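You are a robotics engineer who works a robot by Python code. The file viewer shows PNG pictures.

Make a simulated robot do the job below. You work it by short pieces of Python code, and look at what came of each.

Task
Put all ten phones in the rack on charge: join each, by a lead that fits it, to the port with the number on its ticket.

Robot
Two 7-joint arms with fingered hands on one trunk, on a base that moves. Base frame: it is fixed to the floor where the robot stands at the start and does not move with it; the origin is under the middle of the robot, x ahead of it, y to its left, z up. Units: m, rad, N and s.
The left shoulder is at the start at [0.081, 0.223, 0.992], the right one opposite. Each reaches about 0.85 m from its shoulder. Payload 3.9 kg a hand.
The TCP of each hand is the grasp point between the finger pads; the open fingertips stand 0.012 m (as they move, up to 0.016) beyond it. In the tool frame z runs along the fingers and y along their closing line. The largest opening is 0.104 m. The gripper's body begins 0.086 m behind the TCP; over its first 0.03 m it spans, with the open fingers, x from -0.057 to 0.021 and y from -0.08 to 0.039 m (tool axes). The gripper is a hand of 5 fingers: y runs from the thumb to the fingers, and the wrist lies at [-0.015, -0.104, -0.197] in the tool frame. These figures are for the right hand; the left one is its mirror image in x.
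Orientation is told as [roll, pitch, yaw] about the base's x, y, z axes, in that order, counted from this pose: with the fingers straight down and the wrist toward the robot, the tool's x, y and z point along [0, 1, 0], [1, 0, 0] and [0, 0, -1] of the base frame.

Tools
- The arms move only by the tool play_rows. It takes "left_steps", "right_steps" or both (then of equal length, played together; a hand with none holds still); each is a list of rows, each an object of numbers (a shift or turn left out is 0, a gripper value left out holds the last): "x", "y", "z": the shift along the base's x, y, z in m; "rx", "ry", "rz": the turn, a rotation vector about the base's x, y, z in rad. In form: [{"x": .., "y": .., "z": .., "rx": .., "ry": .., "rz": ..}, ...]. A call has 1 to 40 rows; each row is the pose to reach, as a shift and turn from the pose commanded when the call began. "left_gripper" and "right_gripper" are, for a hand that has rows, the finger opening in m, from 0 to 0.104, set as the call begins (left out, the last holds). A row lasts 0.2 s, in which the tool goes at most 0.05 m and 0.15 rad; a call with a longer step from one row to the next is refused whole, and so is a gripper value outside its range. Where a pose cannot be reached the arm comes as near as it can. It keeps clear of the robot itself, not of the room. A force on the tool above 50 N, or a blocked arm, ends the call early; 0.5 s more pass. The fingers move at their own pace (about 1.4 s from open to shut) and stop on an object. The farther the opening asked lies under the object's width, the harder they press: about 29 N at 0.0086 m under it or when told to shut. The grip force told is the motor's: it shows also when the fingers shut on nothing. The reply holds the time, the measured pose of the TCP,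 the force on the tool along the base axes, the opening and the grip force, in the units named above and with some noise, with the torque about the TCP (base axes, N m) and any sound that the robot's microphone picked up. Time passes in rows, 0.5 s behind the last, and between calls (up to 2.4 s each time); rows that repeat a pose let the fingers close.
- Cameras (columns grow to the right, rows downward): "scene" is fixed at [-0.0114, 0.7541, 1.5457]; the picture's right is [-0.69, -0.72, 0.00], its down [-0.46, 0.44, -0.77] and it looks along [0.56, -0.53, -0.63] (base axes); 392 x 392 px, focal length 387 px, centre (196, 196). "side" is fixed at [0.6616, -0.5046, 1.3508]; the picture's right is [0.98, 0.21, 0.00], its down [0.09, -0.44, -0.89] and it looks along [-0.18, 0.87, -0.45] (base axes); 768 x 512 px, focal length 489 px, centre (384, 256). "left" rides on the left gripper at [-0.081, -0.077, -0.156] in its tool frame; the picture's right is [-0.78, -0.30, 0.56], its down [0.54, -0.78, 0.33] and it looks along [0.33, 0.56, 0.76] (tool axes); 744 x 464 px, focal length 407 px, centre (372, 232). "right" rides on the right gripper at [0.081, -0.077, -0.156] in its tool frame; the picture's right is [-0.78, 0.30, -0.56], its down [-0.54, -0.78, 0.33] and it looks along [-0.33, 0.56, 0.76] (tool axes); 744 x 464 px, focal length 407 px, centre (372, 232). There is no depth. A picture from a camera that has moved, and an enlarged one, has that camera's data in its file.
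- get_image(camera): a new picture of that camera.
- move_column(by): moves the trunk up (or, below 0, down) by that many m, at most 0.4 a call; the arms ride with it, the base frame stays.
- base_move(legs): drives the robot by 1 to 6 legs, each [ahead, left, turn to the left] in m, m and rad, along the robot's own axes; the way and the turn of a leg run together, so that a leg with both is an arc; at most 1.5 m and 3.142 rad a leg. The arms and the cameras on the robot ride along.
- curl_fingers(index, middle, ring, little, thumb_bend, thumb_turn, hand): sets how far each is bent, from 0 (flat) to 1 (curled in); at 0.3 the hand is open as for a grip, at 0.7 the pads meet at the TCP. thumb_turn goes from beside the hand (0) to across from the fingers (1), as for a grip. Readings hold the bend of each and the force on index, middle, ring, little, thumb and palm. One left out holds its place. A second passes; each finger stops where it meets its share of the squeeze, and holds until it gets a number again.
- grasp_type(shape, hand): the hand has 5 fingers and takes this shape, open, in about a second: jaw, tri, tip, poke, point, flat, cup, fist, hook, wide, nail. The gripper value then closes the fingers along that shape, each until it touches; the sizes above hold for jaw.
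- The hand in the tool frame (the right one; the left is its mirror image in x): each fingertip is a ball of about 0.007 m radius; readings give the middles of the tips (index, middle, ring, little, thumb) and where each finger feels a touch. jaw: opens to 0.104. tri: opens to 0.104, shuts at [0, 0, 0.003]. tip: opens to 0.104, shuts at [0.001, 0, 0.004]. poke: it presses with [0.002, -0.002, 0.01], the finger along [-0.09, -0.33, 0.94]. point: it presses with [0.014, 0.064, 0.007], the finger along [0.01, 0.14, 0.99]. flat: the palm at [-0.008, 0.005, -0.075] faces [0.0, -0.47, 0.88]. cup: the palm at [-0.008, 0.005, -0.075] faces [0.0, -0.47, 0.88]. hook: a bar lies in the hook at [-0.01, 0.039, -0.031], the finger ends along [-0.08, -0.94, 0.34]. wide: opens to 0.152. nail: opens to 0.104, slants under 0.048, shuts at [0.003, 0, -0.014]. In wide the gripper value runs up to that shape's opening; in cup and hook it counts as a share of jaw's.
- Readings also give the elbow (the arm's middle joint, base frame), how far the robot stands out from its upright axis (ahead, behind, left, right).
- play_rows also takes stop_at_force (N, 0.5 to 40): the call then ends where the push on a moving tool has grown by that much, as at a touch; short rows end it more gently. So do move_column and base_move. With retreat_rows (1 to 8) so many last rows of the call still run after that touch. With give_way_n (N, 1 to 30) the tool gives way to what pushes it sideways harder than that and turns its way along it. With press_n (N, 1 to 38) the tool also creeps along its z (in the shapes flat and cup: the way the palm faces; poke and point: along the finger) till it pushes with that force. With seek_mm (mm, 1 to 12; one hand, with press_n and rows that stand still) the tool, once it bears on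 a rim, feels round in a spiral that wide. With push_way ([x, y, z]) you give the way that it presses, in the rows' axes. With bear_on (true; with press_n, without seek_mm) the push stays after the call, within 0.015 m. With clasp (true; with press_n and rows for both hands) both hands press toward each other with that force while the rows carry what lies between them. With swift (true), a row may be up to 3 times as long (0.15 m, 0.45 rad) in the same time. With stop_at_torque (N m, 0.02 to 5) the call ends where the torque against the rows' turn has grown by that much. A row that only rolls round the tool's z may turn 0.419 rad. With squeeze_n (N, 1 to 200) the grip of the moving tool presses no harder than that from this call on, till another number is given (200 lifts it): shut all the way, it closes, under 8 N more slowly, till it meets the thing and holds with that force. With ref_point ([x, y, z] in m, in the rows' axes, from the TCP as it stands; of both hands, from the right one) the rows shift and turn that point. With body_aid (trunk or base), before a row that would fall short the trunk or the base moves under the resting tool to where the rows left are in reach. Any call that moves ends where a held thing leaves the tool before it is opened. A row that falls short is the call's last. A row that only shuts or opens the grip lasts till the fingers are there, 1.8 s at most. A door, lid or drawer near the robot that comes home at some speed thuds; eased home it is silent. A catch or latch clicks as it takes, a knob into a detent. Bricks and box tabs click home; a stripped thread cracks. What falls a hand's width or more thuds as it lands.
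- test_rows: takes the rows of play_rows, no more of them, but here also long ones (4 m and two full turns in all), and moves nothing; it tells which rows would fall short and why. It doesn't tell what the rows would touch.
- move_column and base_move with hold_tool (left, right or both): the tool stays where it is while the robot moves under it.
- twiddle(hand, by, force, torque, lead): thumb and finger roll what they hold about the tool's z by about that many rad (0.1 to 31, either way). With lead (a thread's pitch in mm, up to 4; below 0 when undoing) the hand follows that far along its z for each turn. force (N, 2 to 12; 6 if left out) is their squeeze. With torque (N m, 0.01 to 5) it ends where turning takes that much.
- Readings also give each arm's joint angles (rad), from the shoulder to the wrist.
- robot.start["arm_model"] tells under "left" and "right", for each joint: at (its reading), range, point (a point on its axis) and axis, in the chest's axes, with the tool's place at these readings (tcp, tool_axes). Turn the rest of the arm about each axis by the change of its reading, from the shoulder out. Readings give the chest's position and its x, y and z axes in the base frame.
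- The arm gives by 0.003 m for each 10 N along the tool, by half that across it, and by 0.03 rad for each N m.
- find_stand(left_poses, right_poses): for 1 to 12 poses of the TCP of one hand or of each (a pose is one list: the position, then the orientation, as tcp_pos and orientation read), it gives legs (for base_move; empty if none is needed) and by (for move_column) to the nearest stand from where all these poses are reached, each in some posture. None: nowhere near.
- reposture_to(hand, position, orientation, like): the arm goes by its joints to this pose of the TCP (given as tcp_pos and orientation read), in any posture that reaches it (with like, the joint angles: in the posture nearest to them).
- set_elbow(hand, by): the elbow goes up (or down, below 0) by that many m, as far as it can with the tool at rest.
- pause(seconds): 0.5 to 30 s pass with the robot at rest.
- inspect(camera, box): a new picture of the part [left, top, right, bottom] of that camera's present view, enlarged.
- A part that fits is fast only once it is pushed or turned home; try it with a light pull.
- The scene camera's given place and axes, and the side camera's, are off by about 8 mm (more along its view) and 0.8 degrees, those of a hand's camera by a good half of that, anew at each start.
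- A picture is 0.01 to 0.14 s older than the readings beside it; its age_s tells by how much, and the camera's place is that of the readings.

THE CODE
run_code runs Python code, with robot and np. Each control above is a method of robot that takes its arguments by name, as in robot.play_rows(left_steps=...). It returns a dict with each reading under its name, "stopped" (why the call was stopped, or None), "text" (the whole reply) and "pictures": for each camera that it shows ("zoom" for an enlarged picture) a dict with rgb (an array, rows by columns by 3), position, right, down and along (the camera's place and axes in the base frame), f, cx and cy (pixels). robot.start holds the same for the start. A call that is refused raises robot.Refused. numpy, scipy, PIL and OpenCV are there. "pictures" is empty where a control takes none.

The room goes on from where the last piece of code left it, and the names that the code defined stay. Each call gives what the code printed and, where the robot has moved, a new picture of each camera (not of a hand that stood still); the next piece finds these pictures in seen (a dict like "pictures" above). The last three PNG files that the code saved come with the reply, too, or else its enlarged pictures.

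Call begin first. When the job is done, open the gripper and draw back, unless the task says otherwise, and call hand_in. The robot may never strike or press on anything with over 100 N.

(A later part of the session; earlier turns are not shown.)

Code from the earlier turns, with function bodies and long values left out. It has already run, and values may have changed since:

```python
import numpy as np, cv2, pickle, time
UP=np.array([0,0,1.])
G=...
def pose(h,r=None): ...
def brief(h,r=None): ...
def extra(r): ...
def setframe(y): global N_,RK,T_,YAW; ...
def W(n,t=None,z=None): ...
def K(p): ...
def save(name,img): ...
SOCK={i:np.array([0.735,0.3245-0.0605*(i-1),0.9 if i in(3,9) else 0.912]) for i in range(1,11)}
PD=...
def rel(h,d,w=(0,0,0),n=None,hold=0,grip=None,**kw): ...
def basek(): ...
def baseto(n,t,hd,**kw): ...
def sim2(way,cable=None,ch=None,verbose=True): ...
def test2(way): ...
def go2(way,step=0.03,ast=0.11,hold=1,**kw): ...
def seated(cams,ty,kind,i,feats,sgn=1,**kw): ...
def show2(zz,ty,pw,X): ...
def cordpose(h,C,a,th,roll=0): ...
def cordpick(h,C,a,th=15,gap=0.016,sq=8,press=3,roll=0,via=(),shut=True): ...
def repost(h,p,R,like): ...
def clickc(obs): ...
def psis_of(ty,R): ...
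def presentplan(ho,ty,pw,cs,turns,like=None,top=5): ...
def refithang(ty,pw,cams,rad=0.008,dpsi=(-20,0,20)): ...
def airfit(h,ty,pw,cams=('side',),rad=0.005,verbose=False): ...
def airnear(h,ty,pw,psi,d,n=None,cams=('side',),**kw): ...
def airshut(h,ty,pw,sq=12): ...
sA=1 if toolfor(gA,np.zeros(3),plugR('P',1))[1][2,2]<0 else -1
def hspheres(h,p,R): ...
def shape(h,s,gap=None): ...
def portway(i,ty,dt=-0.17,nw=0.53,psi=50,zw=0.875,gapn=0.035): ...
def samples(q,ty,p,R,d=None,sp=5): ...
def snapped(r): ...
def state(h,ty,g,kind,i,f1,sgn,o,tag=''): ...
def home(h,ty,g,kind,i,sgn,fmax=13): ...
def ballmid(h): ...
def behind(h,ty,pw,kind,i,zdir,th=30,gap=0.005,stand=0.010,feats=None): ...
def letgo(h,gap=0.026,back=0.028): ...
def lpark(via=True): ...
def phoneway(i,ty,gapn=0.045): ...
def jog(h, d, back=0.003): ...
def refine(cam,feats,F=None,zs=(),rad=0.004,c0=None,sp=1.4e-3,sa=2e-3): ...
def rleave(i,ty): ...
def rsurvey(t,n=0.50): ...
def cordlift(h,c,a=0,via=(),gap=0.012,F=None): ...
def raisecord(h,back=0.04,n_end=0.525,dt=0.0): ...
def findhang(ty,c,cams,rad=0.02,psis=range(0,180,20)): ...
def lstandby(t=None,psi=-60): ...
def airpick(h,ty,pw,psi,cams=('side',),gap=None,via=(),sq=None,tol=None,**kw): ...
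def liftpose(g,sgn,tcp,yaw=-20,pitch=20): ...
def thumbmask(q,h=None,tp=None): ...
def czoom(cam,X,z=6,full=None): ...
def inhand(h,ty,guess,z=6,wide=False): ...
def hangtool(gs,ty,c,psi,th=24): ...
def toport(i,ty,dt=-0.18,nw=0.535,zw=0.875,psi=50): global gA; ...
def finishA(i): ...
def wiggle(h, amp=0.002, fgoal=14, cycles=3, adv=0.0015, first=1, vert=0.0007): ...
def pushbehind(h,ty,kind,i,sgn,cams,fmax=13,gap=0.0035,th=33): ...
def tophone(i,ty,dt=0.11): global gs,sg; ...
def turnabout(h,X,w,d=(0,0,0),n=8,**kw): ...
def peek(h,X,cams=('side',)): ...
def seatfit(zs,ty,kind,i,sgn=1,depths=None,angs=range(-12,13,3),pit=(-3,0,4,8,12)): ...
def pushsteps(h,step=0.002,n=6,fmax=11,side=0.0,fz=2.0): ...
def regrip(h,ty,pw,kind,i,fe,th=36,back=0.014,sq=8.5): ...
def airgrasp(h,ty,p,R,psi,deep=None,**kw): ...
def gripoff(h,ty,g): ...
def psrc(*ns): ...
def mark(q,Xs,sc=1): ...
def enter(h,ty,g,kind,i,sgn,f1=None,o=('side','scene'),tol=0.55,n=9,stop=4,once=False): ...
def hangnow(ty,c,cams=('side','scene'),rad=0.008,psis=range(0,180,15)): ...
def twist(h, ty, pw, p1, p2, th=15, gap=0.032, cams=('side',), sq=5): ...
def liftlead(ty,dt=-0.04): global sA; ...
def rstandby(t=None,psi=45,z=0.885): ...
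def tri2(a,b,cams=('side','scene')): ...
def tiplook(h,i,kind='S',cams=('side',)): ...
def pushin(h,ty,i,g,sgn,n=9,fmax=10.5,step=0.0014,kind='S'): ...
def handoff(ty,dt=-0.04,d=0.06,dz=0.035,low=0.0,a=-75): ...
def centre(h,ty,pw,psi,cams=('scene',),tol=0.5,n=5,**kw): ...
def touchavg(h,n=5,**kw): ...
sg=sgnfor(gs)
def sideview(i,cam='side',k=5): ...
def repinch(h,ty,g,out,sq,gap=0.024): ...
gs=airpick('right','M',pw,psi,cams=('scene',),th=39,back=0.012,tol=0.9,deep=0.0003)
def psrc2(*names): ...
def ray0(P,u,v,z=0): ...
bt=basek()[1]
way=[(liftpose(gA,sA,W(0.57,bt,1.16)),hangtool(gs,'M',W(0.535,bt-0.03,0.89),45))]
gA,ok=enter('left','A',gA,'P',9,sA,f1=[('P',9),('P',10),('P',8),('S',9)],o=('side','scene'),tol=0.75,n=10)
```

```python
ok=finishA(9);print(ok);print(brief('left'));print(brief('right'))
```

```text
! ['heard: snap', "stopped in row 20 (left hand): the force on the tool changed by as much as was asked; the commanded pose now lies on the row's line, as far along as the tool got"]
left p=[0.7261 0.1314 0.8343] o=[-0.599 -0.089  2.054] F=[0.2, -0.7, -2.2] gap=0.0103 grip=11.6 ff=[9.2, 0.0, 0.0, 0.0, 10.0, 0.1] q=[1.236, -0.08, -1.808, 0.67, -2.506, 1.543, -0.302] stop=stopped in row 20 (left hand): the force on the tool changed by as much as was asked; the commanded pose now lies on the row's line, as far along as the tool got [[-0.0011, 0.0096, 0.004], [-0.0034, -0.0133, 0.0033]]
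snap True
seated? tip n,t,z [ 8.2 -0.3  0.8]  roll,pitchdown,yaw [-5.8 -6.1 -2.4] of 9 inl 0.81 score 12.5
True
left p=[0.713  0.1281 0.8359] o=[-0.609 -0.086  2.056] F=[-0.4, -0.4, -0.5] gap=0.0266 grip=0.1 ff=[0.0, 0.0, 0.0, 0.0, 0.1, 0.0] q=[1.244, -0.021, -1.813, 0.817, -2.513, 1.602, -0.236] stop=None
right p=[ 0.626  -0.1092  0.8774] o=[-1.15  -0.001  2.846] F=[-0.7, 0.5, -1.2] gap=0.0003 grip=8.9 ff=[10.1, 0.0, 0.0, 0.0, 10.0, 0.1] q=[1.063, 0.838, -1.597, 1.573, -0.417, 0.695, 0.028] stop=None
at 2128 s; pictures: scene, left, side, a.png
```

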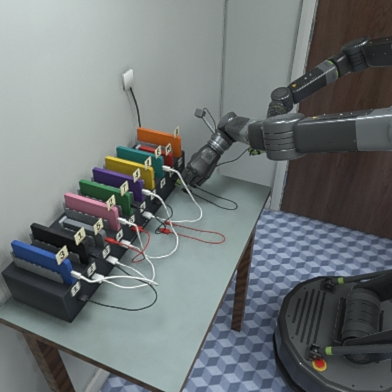

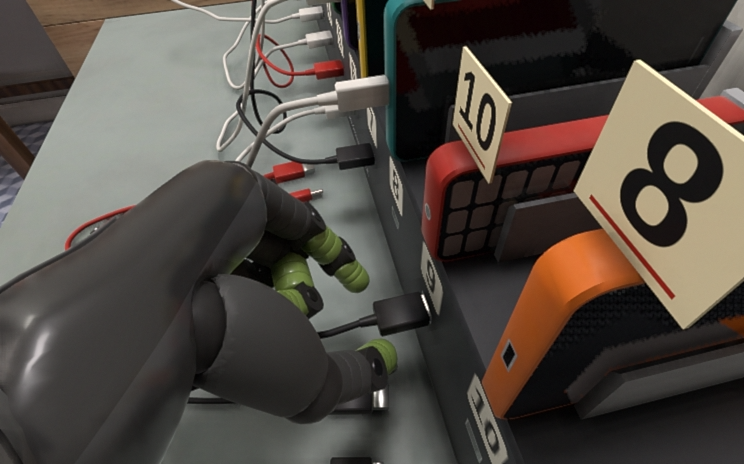

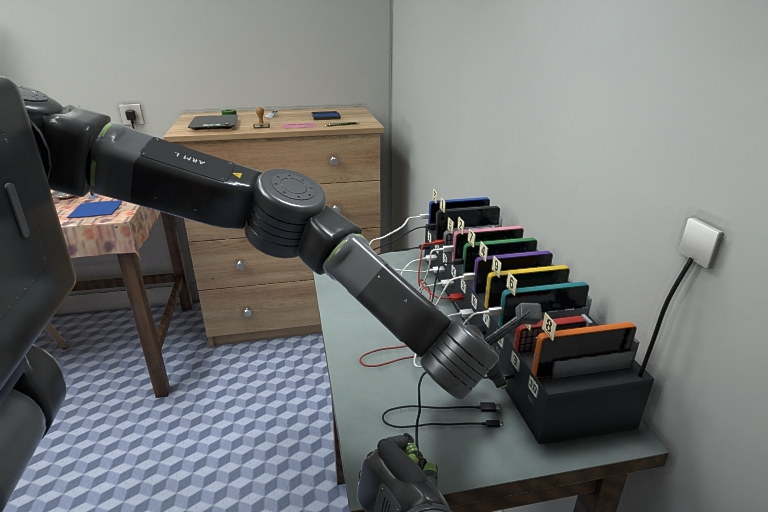

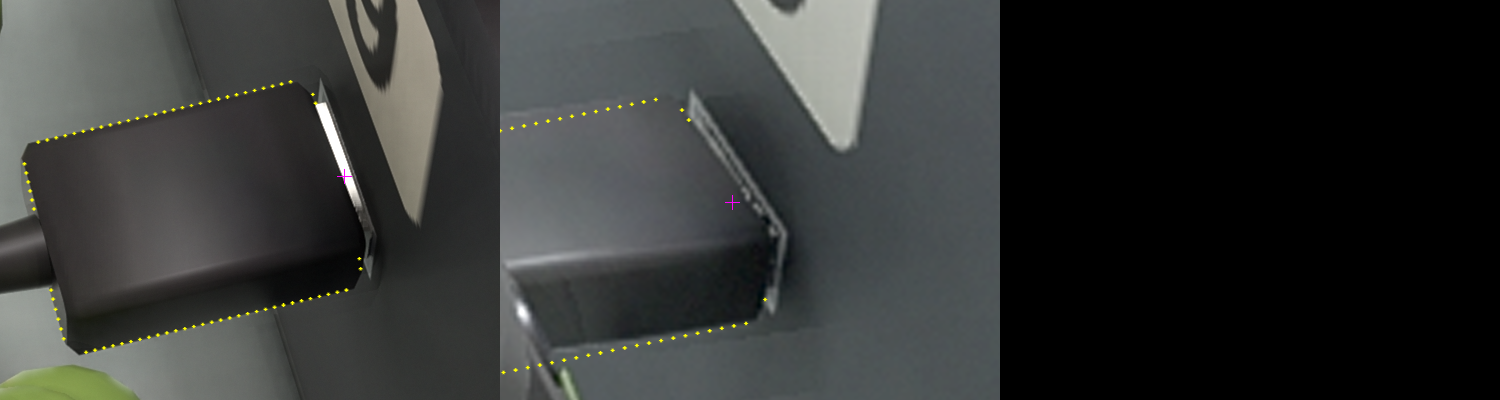

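```python
_=psrc2('pushbehind','home','letgo','seated','wiggle','regrip');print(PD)
```

```text
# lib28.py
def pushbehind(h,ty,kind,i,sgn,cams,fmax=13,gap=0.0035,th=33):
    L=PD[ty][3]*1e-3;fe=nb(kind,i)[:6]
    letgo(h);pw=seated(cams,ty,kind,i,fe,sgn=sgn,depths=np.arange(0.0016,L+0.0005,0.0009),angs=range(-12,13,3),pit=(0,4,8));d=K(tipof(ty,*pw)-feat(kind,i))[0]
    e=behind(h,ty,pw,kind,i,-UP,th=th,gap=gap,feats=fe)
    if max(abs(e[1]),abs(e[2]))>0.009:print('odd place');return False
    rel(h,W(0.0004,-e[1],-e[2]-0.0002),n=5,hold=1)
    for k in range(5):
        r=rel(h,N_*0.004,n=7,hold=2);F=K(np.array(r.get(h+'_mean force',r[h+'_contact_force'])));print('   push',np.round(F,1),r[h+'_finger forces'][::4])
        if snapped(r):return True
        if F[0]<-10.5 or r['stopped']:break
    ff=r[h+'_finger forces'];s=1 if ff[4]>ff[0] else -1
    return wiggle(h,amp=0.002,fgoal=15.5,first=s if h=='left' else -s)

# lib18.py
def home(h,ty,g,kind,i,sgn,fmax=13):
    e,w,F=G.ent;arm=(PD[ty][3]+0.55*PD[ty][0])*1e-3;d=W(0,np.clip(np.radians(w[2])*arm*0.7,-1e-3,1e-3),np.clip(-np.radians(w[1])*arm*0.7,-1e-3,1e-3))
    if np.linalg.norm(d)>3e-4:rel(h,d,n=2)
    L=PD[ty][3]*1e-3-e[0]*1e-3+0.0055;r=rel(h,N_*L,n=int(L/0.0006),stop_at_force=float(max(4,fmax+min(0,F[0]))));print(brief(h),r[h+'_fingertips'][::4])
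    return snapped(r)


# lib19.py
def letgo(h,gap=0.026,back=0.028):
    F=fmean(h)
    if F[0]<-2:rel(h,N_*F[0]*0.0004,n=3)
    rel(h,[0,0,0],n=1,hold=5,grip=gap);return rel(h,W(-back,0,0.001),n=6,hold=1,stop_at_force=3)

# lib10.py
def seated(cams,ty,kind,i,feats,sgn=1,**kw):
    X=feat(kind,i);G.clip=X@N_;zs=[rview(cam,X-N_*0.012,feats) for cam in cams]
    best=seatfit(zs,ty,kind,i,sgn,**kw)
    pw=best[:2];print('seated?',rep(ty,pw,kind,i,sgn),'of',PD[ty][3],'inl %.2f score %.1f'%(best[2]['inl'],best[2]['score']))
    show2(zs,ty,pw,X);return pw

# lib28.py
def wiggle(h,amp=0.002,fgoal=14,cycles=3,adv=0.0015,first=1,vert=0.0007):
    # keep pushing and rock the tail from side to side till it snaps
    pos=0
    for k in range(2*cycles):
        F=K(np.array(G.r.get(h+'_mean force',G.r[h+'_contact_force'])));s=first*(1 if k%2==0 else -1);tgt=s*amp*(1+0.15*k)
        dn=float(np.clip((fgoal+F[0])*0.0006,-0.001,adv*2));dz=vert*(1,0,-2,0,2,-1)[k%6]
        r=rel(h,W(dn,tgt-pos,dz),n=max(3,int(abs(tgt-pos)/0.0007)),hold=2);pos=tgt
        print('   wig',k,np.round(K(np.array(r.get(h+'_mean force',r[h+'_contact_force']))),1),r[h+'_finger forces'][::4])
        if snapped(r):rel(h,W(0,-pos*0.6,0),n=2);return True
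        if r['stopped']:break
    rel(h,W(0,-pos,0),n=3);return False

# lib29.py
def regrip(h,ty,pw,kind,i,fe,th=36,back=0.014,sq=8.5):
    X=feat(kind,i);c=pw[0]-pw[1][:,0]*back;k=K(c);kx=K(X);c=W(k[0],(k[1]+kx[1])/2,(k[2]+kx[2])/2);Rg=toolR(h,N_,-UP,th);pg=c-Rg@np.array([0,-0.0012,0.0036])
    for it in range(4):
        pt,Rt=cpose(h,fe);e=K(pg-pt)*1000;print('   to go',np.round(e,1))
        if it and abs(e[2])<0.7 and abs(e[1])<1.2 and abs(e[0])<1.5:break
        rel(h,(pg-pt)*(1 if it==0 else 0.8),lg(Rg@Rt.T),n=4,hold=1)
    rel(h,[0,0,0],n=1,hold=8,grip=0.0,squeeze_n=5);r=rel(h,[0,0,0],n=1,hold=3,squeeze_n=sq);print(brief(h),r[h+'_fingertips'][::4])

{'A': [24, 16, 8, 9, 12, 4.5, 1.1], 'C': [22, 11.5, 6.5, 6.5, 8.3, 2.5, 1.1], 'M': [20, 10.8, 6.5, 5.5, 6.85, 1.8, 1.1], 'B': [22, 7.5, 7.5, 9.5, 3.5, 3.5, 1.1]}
at 2128 s; pictures: none, as the robot has not moved
```

```python
h='left';kind='P';i=9;fe=[('P',9),('P',10),('P',8),('S',9)]
rel(h,W(-0.014,0,0.001),n=4,hold=1,stop_at_force=3)
pw=seated(['left','side'],'A',kind,i,fe,sgn=sA,depths=np.arange(0.007,0.0096,0.0008),angs=(-4,0,4),pit=(-6,-3,0,3))
e=behind(h,'A',pw,kind,i,-UP,th=33,gap=0.0035,feats=fe);print(e)
```

```text
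seated? tip n,t,z [ 8.1  0.1 -0. ]  roll,pitchdown,yaw [-7.9 -0.8  0.7] of 9 inl 0.90 score 12.1
off [-2.  -0.8  0.4]
gap 0.0017 [1.0, 0.5] [[-0.0012, 0.0072, 0.0038], [0.0002, -0.0094, 0.0028]]
  ! ["stopped in row 10 (left hand): the force on the tool changed by as much as was asked; the commanded pose now lies on the row's line, as far along as the tool got"]
balls at [-30.9   0.   -0.6] True [[-0.0042, 0.0047, 0.0053], None, None, None, [0.0013, -0.0031, 0.003]]
[-0.0309  0.     -0.0006]
at 2136 s; pictures: scene, left, side, a.png
```

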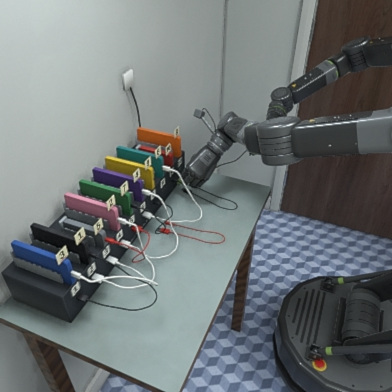

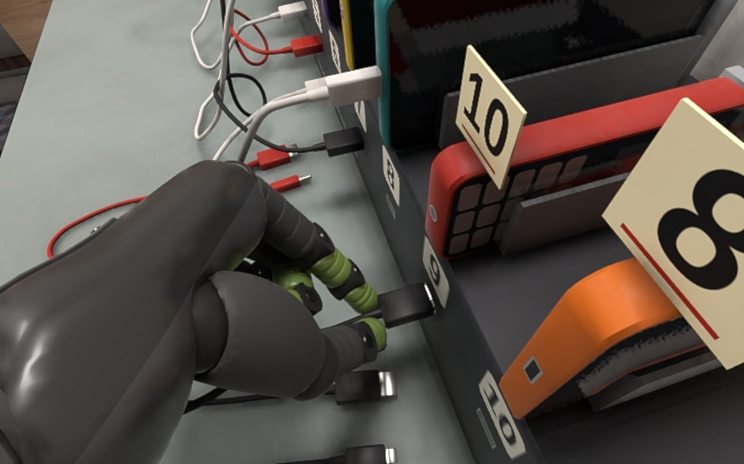

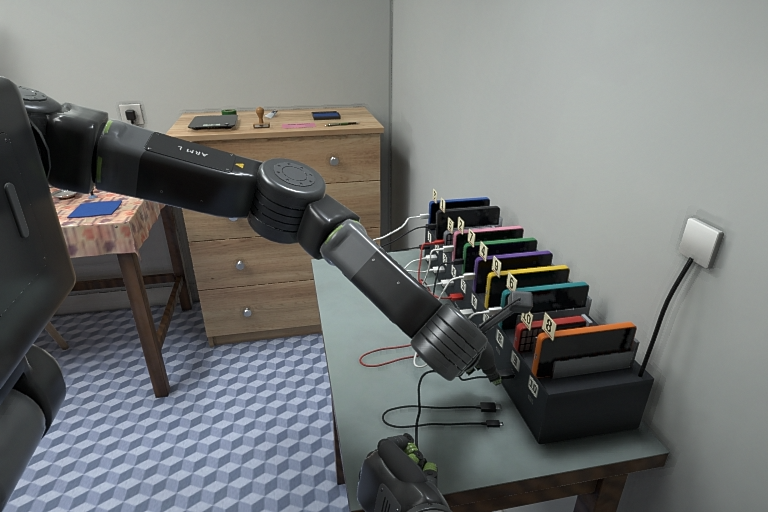

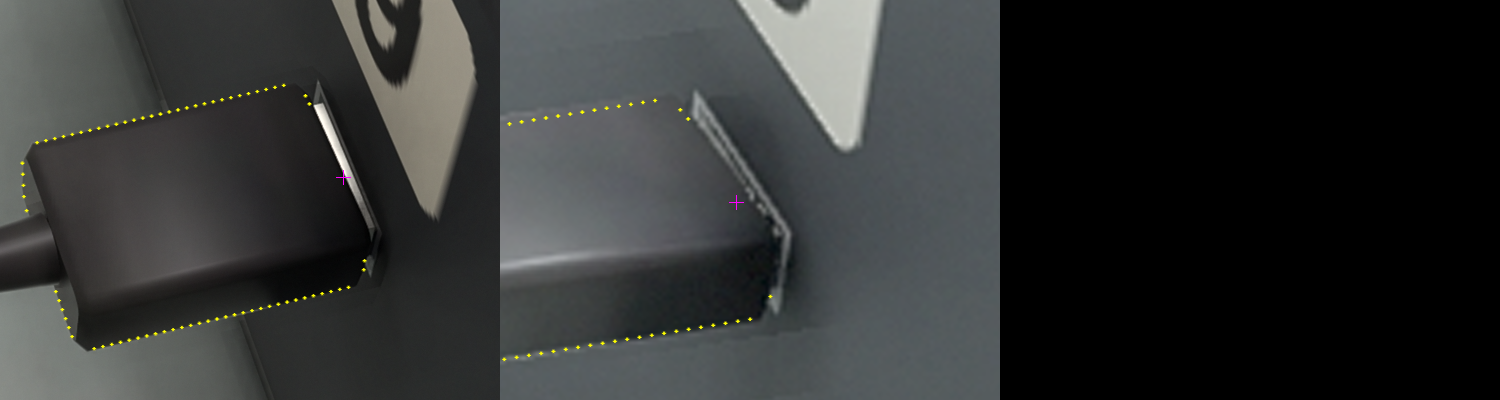

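```python
rel(h,W(0.0004,0,0.0004),n=3,hold=1)
for k in range(4):
    r=rel(h,N_*0.003,n=6,hold=2);F=K(np.array(r.get(h+'_mean force',r[h+'_contact_force'])));print('   push',np.round(F,1),r[h+'_finger forces'][::4],extra(r))
    if F[0]<-9.5 or r['stopped']:break
pw=seated(['left','side'],'A',kind,i,fe,sgn=sA,depths=np.arange(0.007,0.0096,0.0008),angs=(-4,0,4),pit=(-6,-3,0,3))
```

```text
push [-7.8  1.5  0.2] [6.9, 1.5] []
   push [-11.4   1.4  -0.1] [10.0, 2.0] []
seated? tip n,t,z [ 9.3 -0.6  0.1]  roll,pitchdown,yaw [-7.1 -0.4 -4.8] of 9 inl 0.60 score 13.3
at 2141 s; pictures: scene, side, a.png
```

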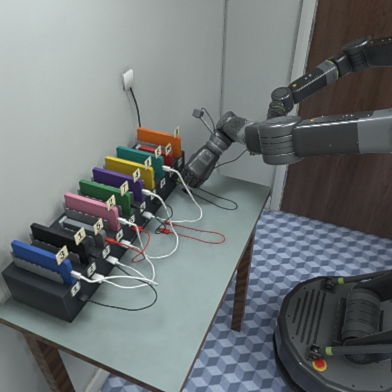

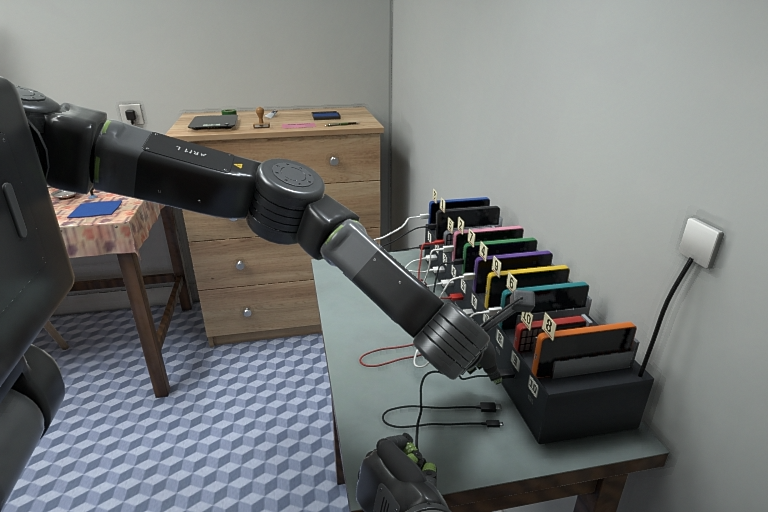

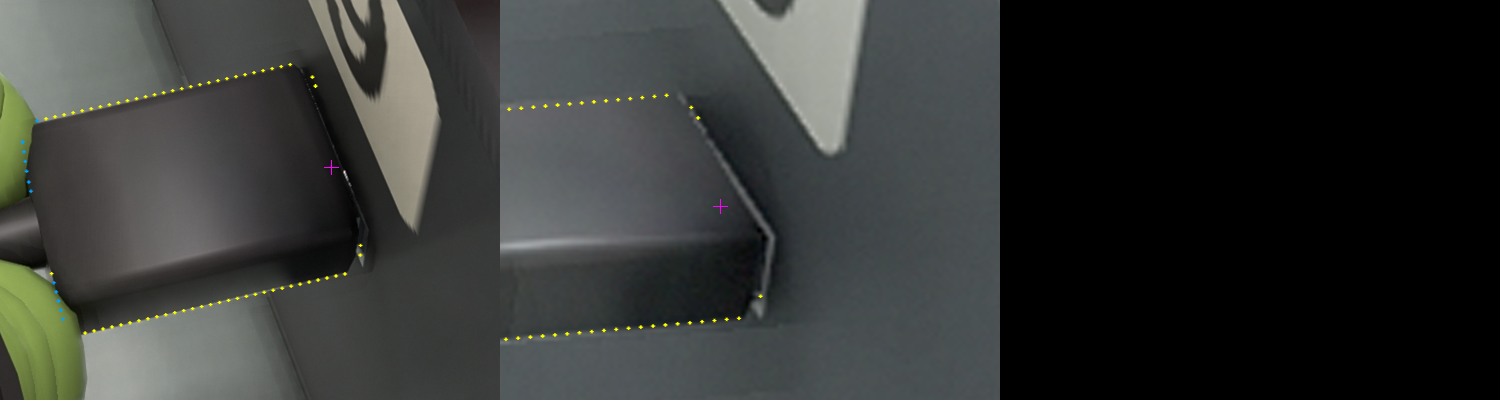

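```python
rel(h,W(-0.008,0,0),n=5,hold=1);rel(h,[0,0,0],n=1,hold=4,grip=0.024);rel(h,W(-0.004,0,0.002),n=2,hold=1,stop_at_force=3)
pw=seated(['left','side'],'A',kind,i,fe,sgn=sA,depths=np.arange(0.007,0.0096,0.0008),angs=(-4,0,4),pit=(-6,-3,0,3))
```

```text
seated? tip n,t,z [ 9.  0. -0.]  roll,pitchdown,yaw [-2.8  1.3 -0.5] of 9 inl 0.93 score 9.7
at 2146 s; pictures: scene, left, side, a.png
```

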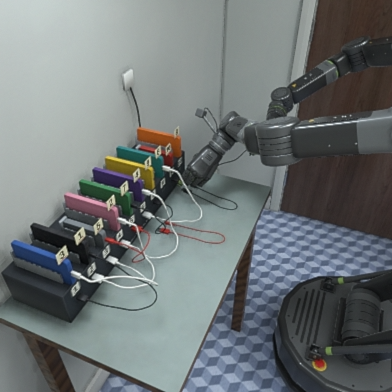

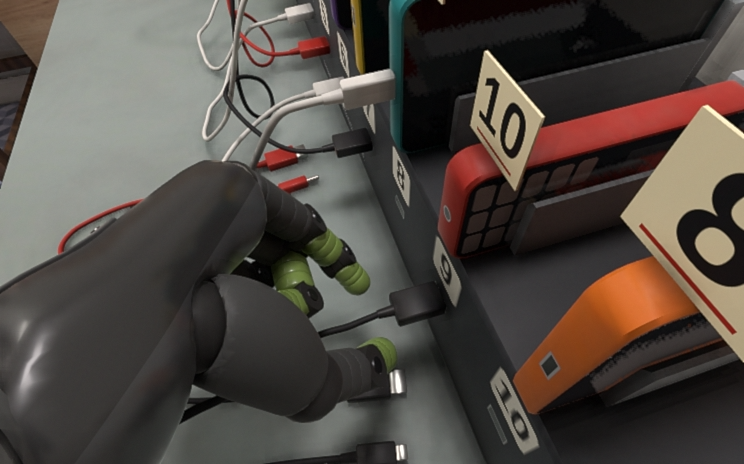

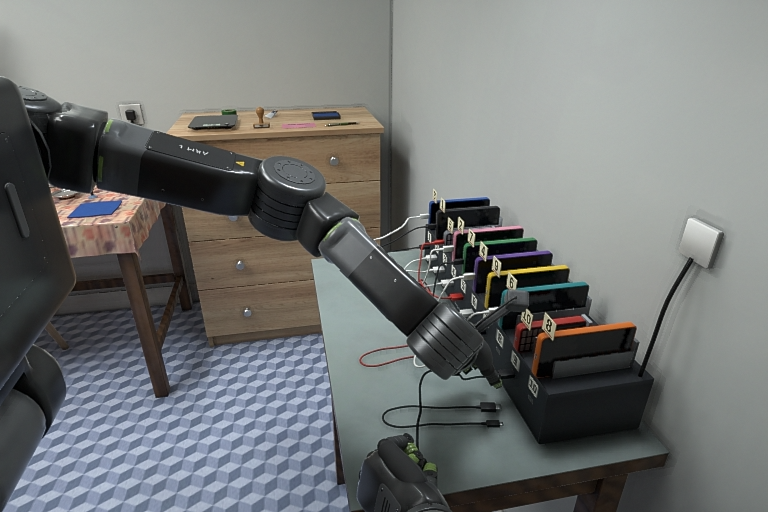

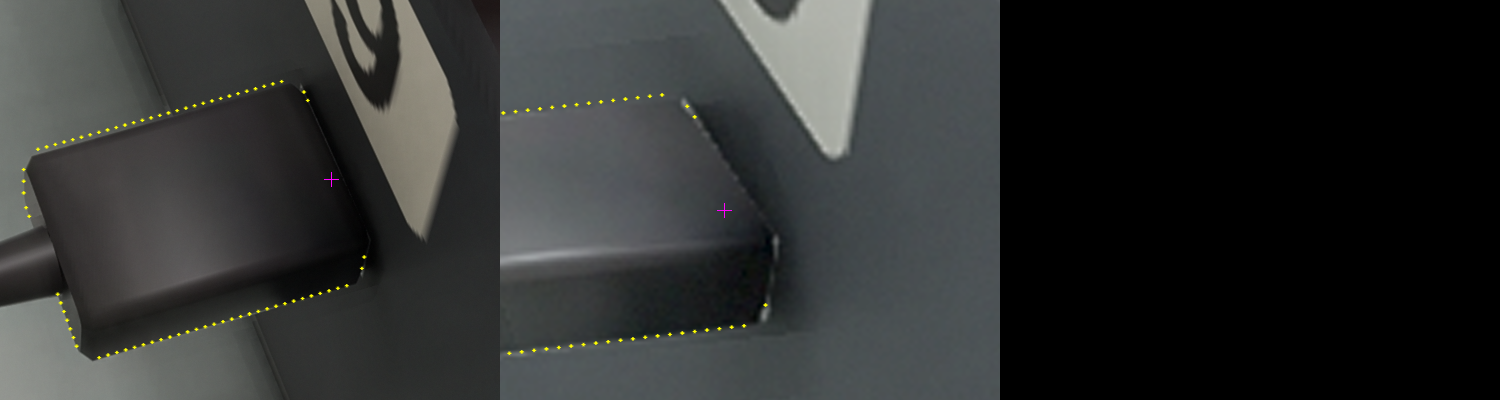

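```python
G.clip=None
rel('left',W(-0.015,0,0.004),n=3,hold=1,stop_at_force=3)
lpark();print(brief('left'))
rel('right',W(0.0,0.045,0.05),n=6,hold=1);print(brief('right'),K(pose('right')[0]))
_=psrc2('phoneway');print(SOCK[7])
```

```text
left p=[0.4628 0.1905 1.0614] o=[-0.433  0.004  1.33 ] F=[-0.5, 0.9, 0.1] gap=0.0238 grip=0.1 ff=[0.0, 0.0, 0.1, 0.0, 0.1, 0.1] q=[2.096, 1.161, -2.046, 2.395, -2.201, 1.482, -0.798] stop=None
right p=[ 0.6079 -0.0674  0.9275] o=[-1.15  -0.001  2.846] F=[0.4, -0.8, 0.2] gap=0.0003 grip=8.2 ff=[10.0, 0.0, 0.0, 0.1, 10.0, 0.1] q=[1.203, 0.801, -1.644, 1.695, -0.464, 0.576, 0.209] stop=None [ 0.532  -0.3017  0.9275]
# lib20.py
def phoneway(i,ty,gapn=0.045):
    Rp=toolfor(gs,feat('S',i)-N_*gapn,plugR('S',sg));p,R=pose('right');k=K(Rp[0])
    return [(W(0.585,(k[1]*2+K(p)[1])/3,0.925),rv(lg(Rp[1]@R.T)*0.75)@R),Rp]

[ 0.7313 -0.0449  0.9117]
at 2153 s; pictures: scene, right, left, side
```

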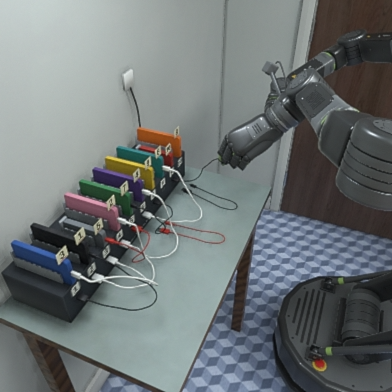

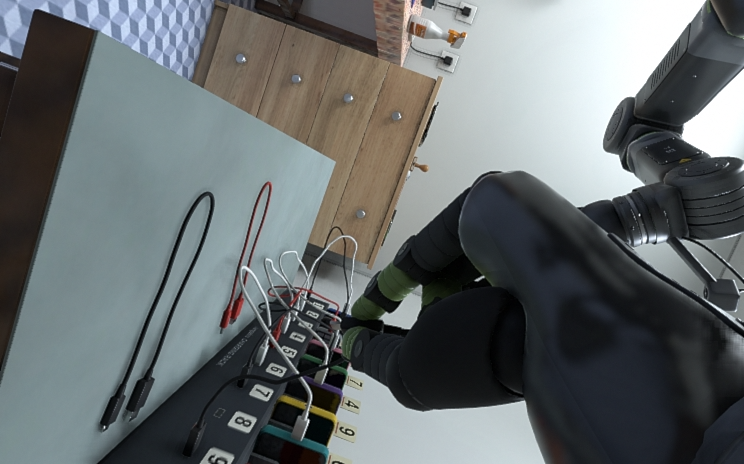

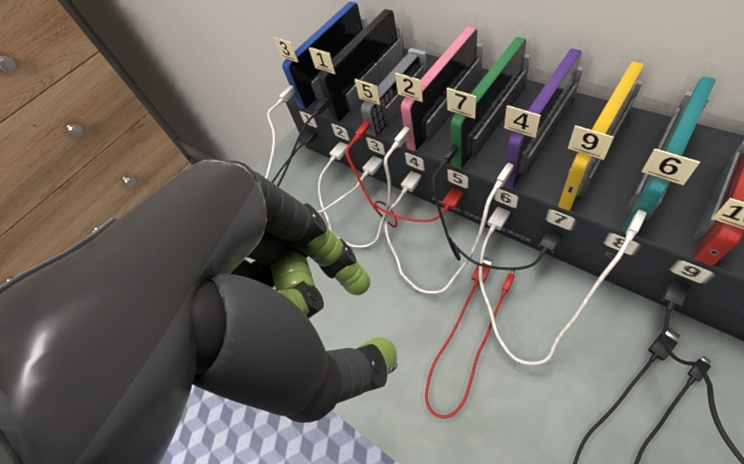

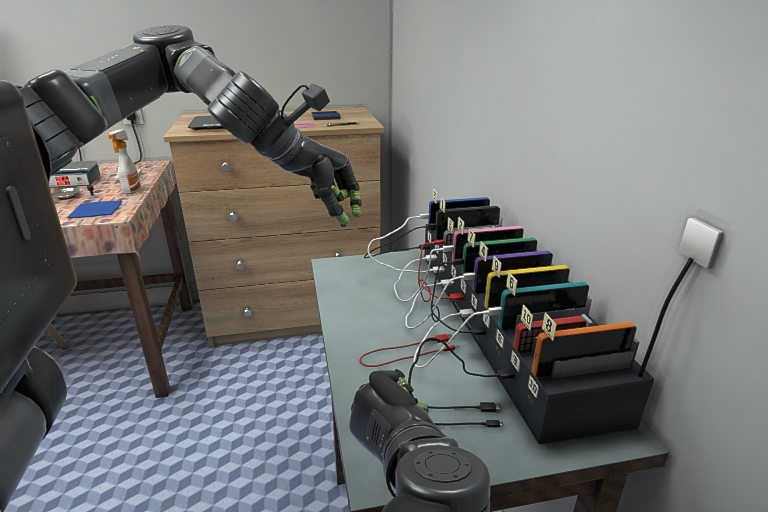

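```python
baseto(0.075,-0.08,0);print(brief('right'),K(pose('right')[0]))
ok=tophone(7,'M');print(ok)
```

```text
base [ 0.072 -0.083  0.203] None []
right p=[0.525  0.1137 0.9271] o=[-1.146  0.002  2.85 ] F=[0.4, -0.1, 0.7] gap=0.0003 grip=8.6 ff=[10.0, 0.0, 0.0, 0.0, 9.9, 0.0] q=[1.203, 0.801, -1.646, 1.695, -0.464, 0.574, 0.211] stop=None [ 0.5273 -0.1026  0.9271]
base [ 0.079  0.061 -0.141] None []
c(tool) [-0.1 -0.8  4.7] axis [ 0.682 -0.114  0.723] y [-0.721  0.064  0.69 ] 0.88
sim maxerr 0.000 minmarg 0.41 clear 0.001 other 0.198 [ 1.54  0.03 -2.1   1.08 -2.22  1.53  0.12]
right p=[0.6367 0.2267 0.9148] o=[ 0.806  0.062 -1.279] F=[-0.4, 0.3, 0.9] gap=0.0003 grip=8.4 ff=[9.6, 0.0, 0.0, 0.1, 9.6, 0.1] q=[1.588, 0.084, -2.131, 1.33, -2.197, 1.614, 0.265] stop=None
c(tool) [-0.6 -0.7  4.5] axis [ 0.644 -0.139  0.752] y [-0.746  0.102  0.658] 0.88 tip n,t,z [-38.3   1.5  -0.7]  roll,pitchdown,yaw [-2.   2.8  1.7]
True
at 2167 s; pictures: scene, right, left, side, 4691_zoom.png, 4696_zoom.png
```

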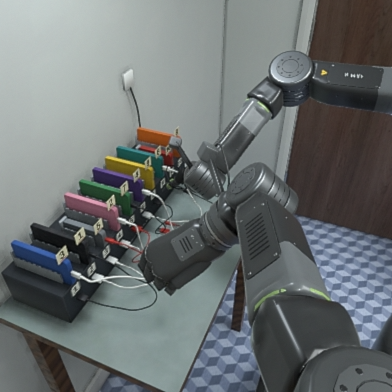

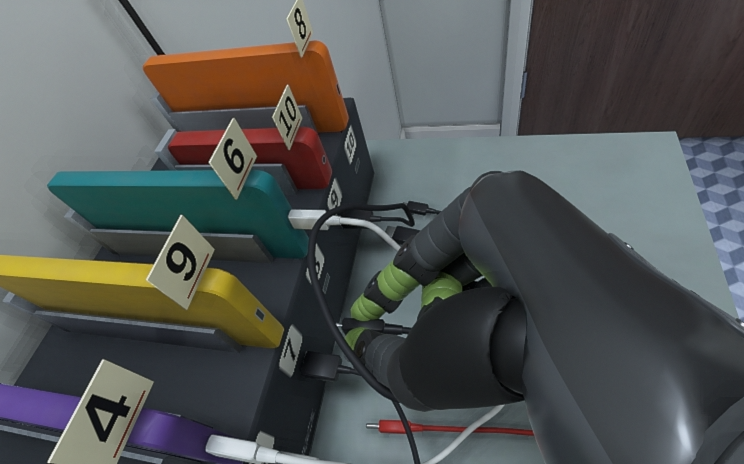

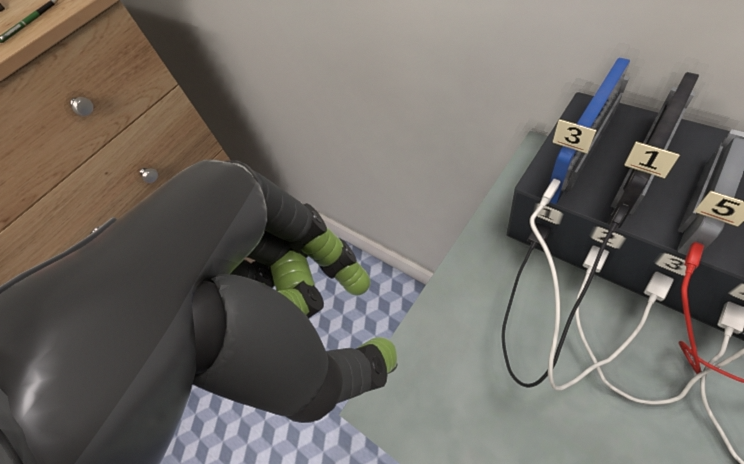

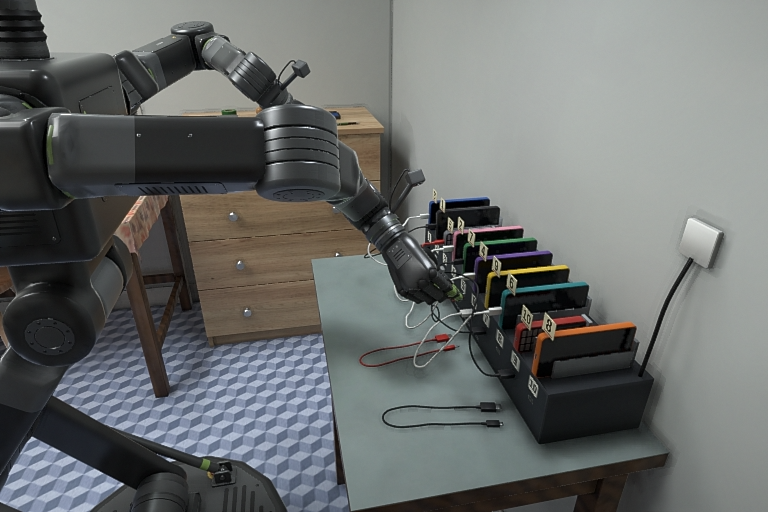

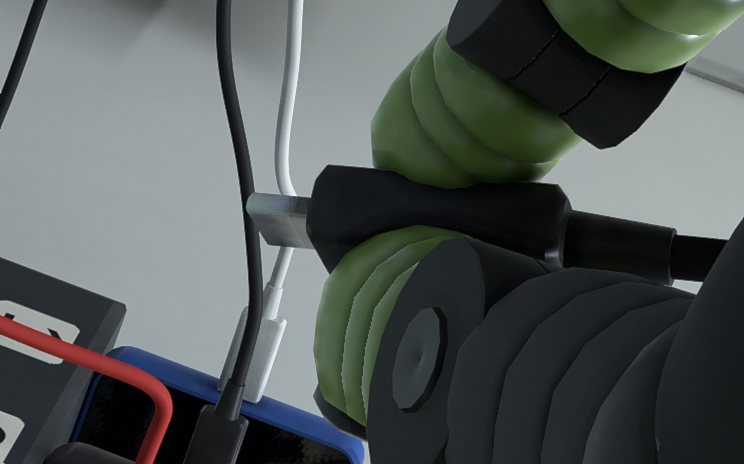

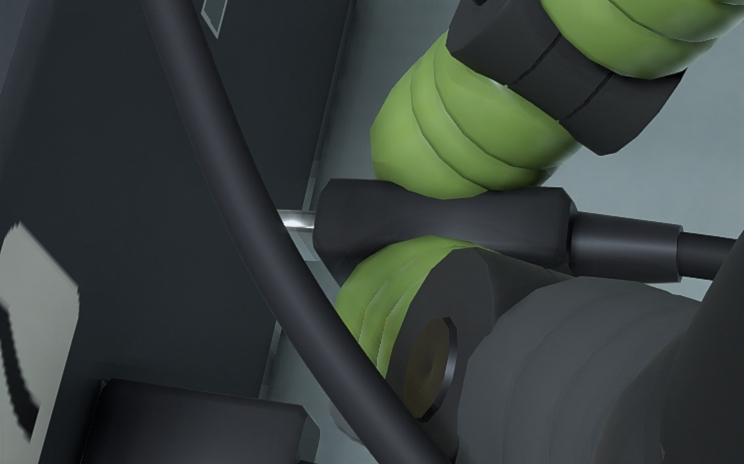

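```python
a=robot.inspect(camera='side',box=[380,240,540,400])['pictures']['zoom']['rgb']
b=robot.inspect(camera='scene',box=[130,130,230,230])['pictures']['zoom']['rgb']
save('a.png',a);save('b.png',b);print(a.shape,b.shape)
```

```text
(512, 768, 3) (392, 392, 3)
at 2170 s; pictures: a.png, b.png
```

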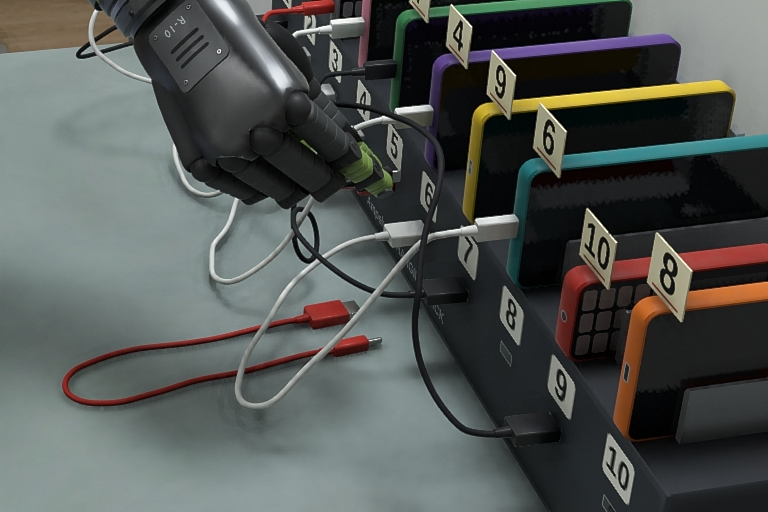

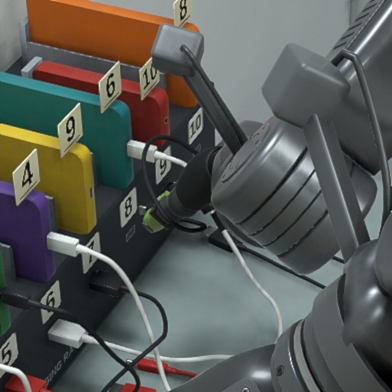

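```python
gs,ok=enter('right','M',gs,'S',7,sg,f1=[('S',7),('S',9),('S',10),('P',8),('P',10)],o=('side',),once=True,tol=0.55,n=2);print(ok,G.ent)
```

```text
0 [-56.8   2.1   3.1] tip [-39.5   2.3  -2.1] rpy [-4.3  3.3  3.3] F [ 0.4 -0.1 -0. ] ff 9.6 inl 0.89 ref 1 sl 0.9 lat 0.0 sc [7.2]
1 [-23.7  -1.6   4.2] tip [-6.4 -0.1 -0.8] rpy [-0.3 -0.2  1.3] F [-0.1 -0.  -0.3] ff 9.6 inl 0.89 ref 1 sl 0.9 lat 0.0 sc [7.]
False (array([-6.3773, -0.0691, -0.7985]), array([-0.2736, -0.2238,  1.3038]), array([-0.0827, -0.0407, -0.28  ]))
at 2182 s; pictures: scene, right, side, a.png
```

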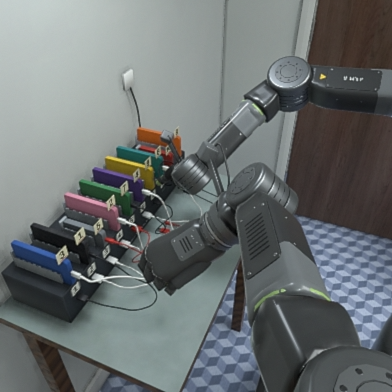

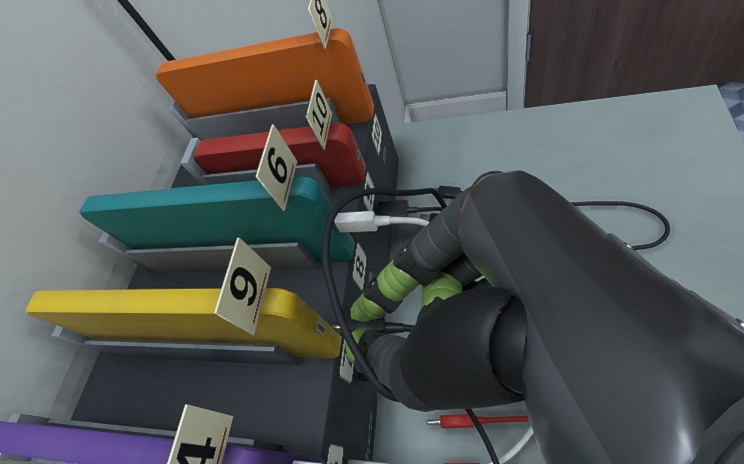

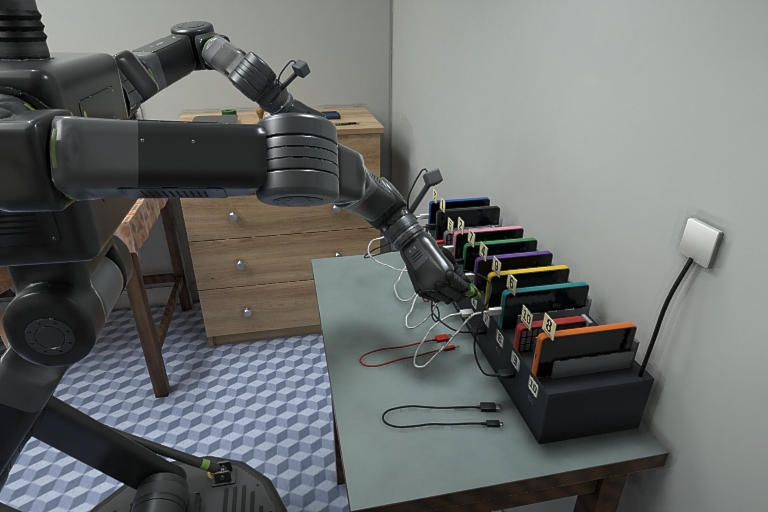

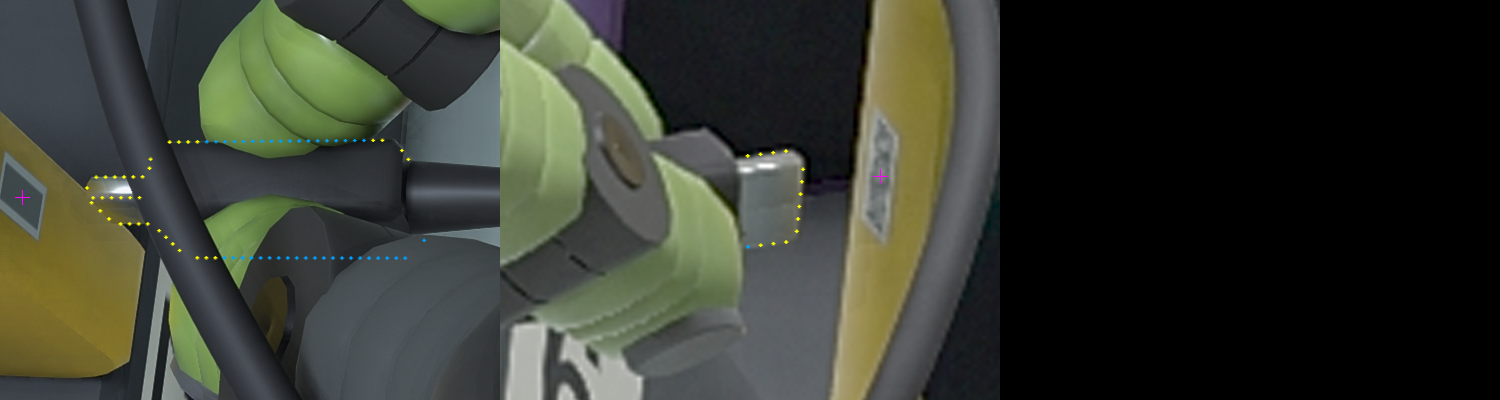

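```python
gs,ok=enter('right','M',gs,'S',7,sg,f1=[('S',7),('S',9),('S',10),('P',8),('P',10)],o=('side',),once=True,tol=0.55,n=10);print(ok,G.ent)
```

```text
0 [-23.9  -1.5   4.1] tip [-6.5  0.1 -1. ] rpy [-0.9  0.1  2.2] F [-0.  -0.1 -0.3] ff 9.7 inl 0.89 ref 1 sl 0.9 lat 0.0 sc [7.1]
1 [-20.5  -1.    5. ] tip [-3.1  0.6 -0.6] rpy [-2.1  0.3  2.8] F [ 0.  -0.3  0.3] ff 9.7 inl 0.87 ref 1 sl 1.3 lat 0.0 sc [6.4]
2 [-21.1  -0.1   4.8] tip [-4.8 -0.1 -0. ] rpy [-0.2  0.4  0.6] F [-0.3 -0.  -0.2] ff 10.0 inl 0.87 ref 1 sl 1.1 lat 0.0 sc [7.1]
3 [-18.8  -1.    5.8] tip [-1.8  0.2  0.7] rpy [-0.1  1.   0.9] F [-0.2 -0.1 -0.1] ff 9.8 inl 0.80 ref 1 sl 0.9 lat 0.1 sc [6.8]
4 [-20.1  -1.3   4.9] tip [-3.6  0.5 -0. ] rpy [-0.8  1.1  1.2] F [ 0.2 -0.2  0. ] ff 9.8 inl 0.84 ref 1 sl 0.8 lat 0.1 sc [7.]
  ! ["stopped in row 10 (right hand): the force on the tool changed by as much as was asked; the commanded pose now lies on the row's line, as far along as the tool got"]
5 [-15.4  -0.8   4.7] tip [ 1.4  0.4 -0.8] rpy [-0.9  0.3  1.9] F [-2.4  0.   0.1] ff 9.7 inl 0.59 ref 1 sl 0.8 lat 0.1 sc [7.1]
True (array([ 1.3533,  0.3509, -0.8204]), array([-0.862 ,  0.3459,  1.9208]), array([-2.3661,  0.0145,  0.09  ]))
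at 2215 s; pictures: scene, right, side, a.png
```

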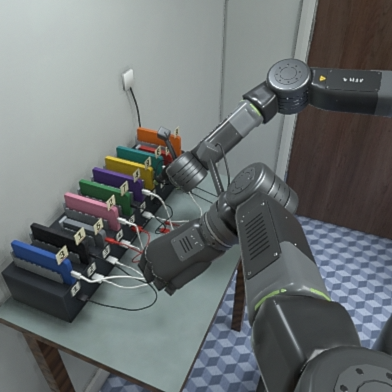

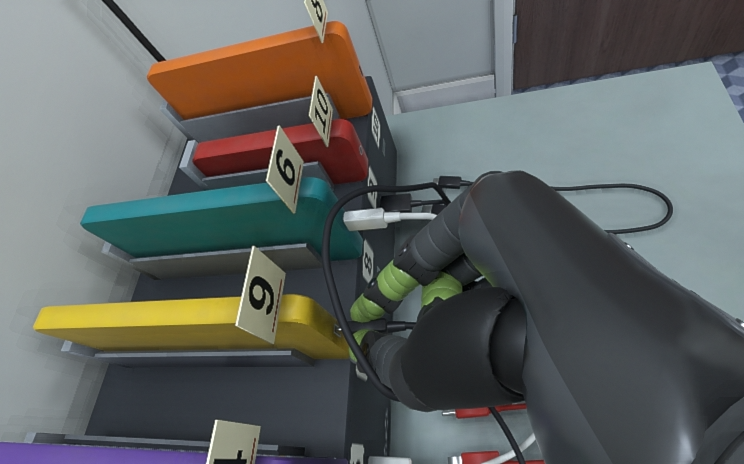

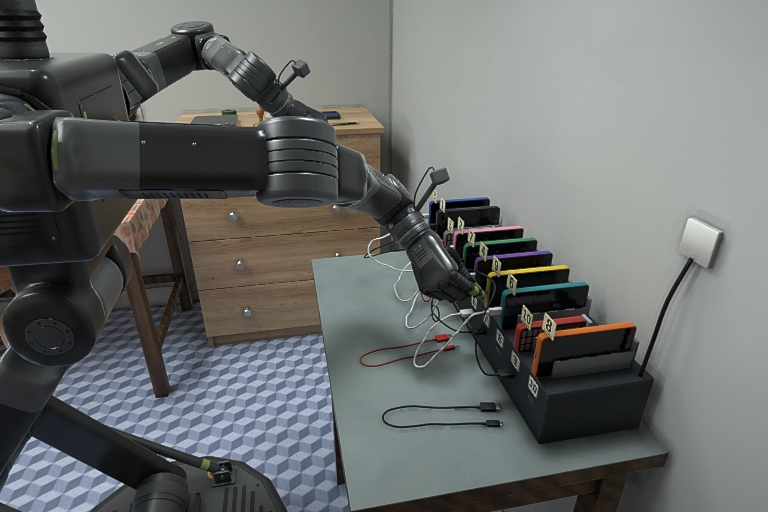

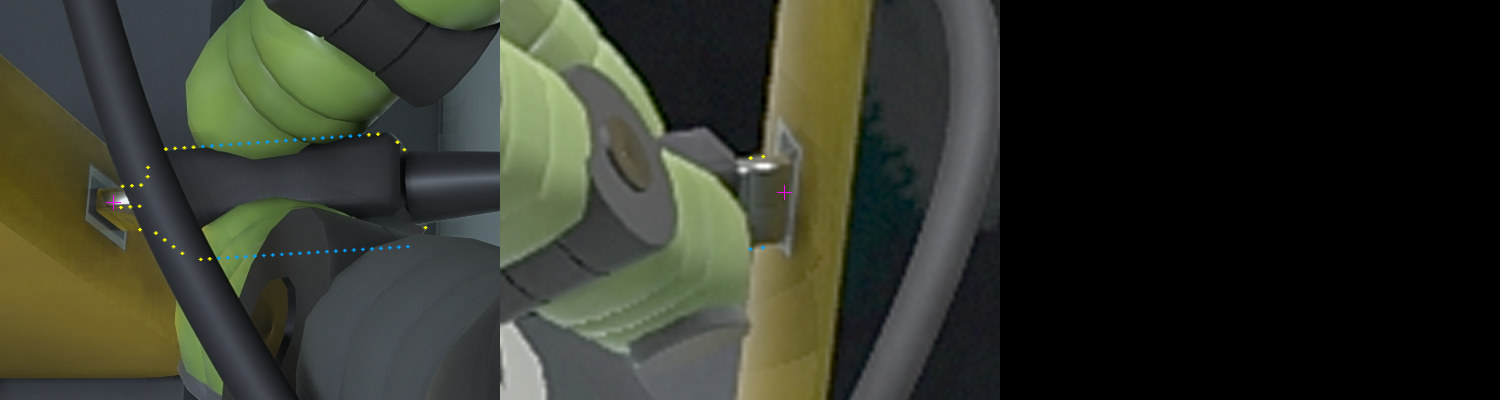

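```python
gs,ok=pushin('right','M',7,gs,sg);print(ok)
```

```text
push [-0.6 -0.6  0.1] [10.3, 9.6] rpy [ -0.8 -10.9   0.1] inl 0.76 []
False
at 2221 s; pictures: scene, side, a.png
```

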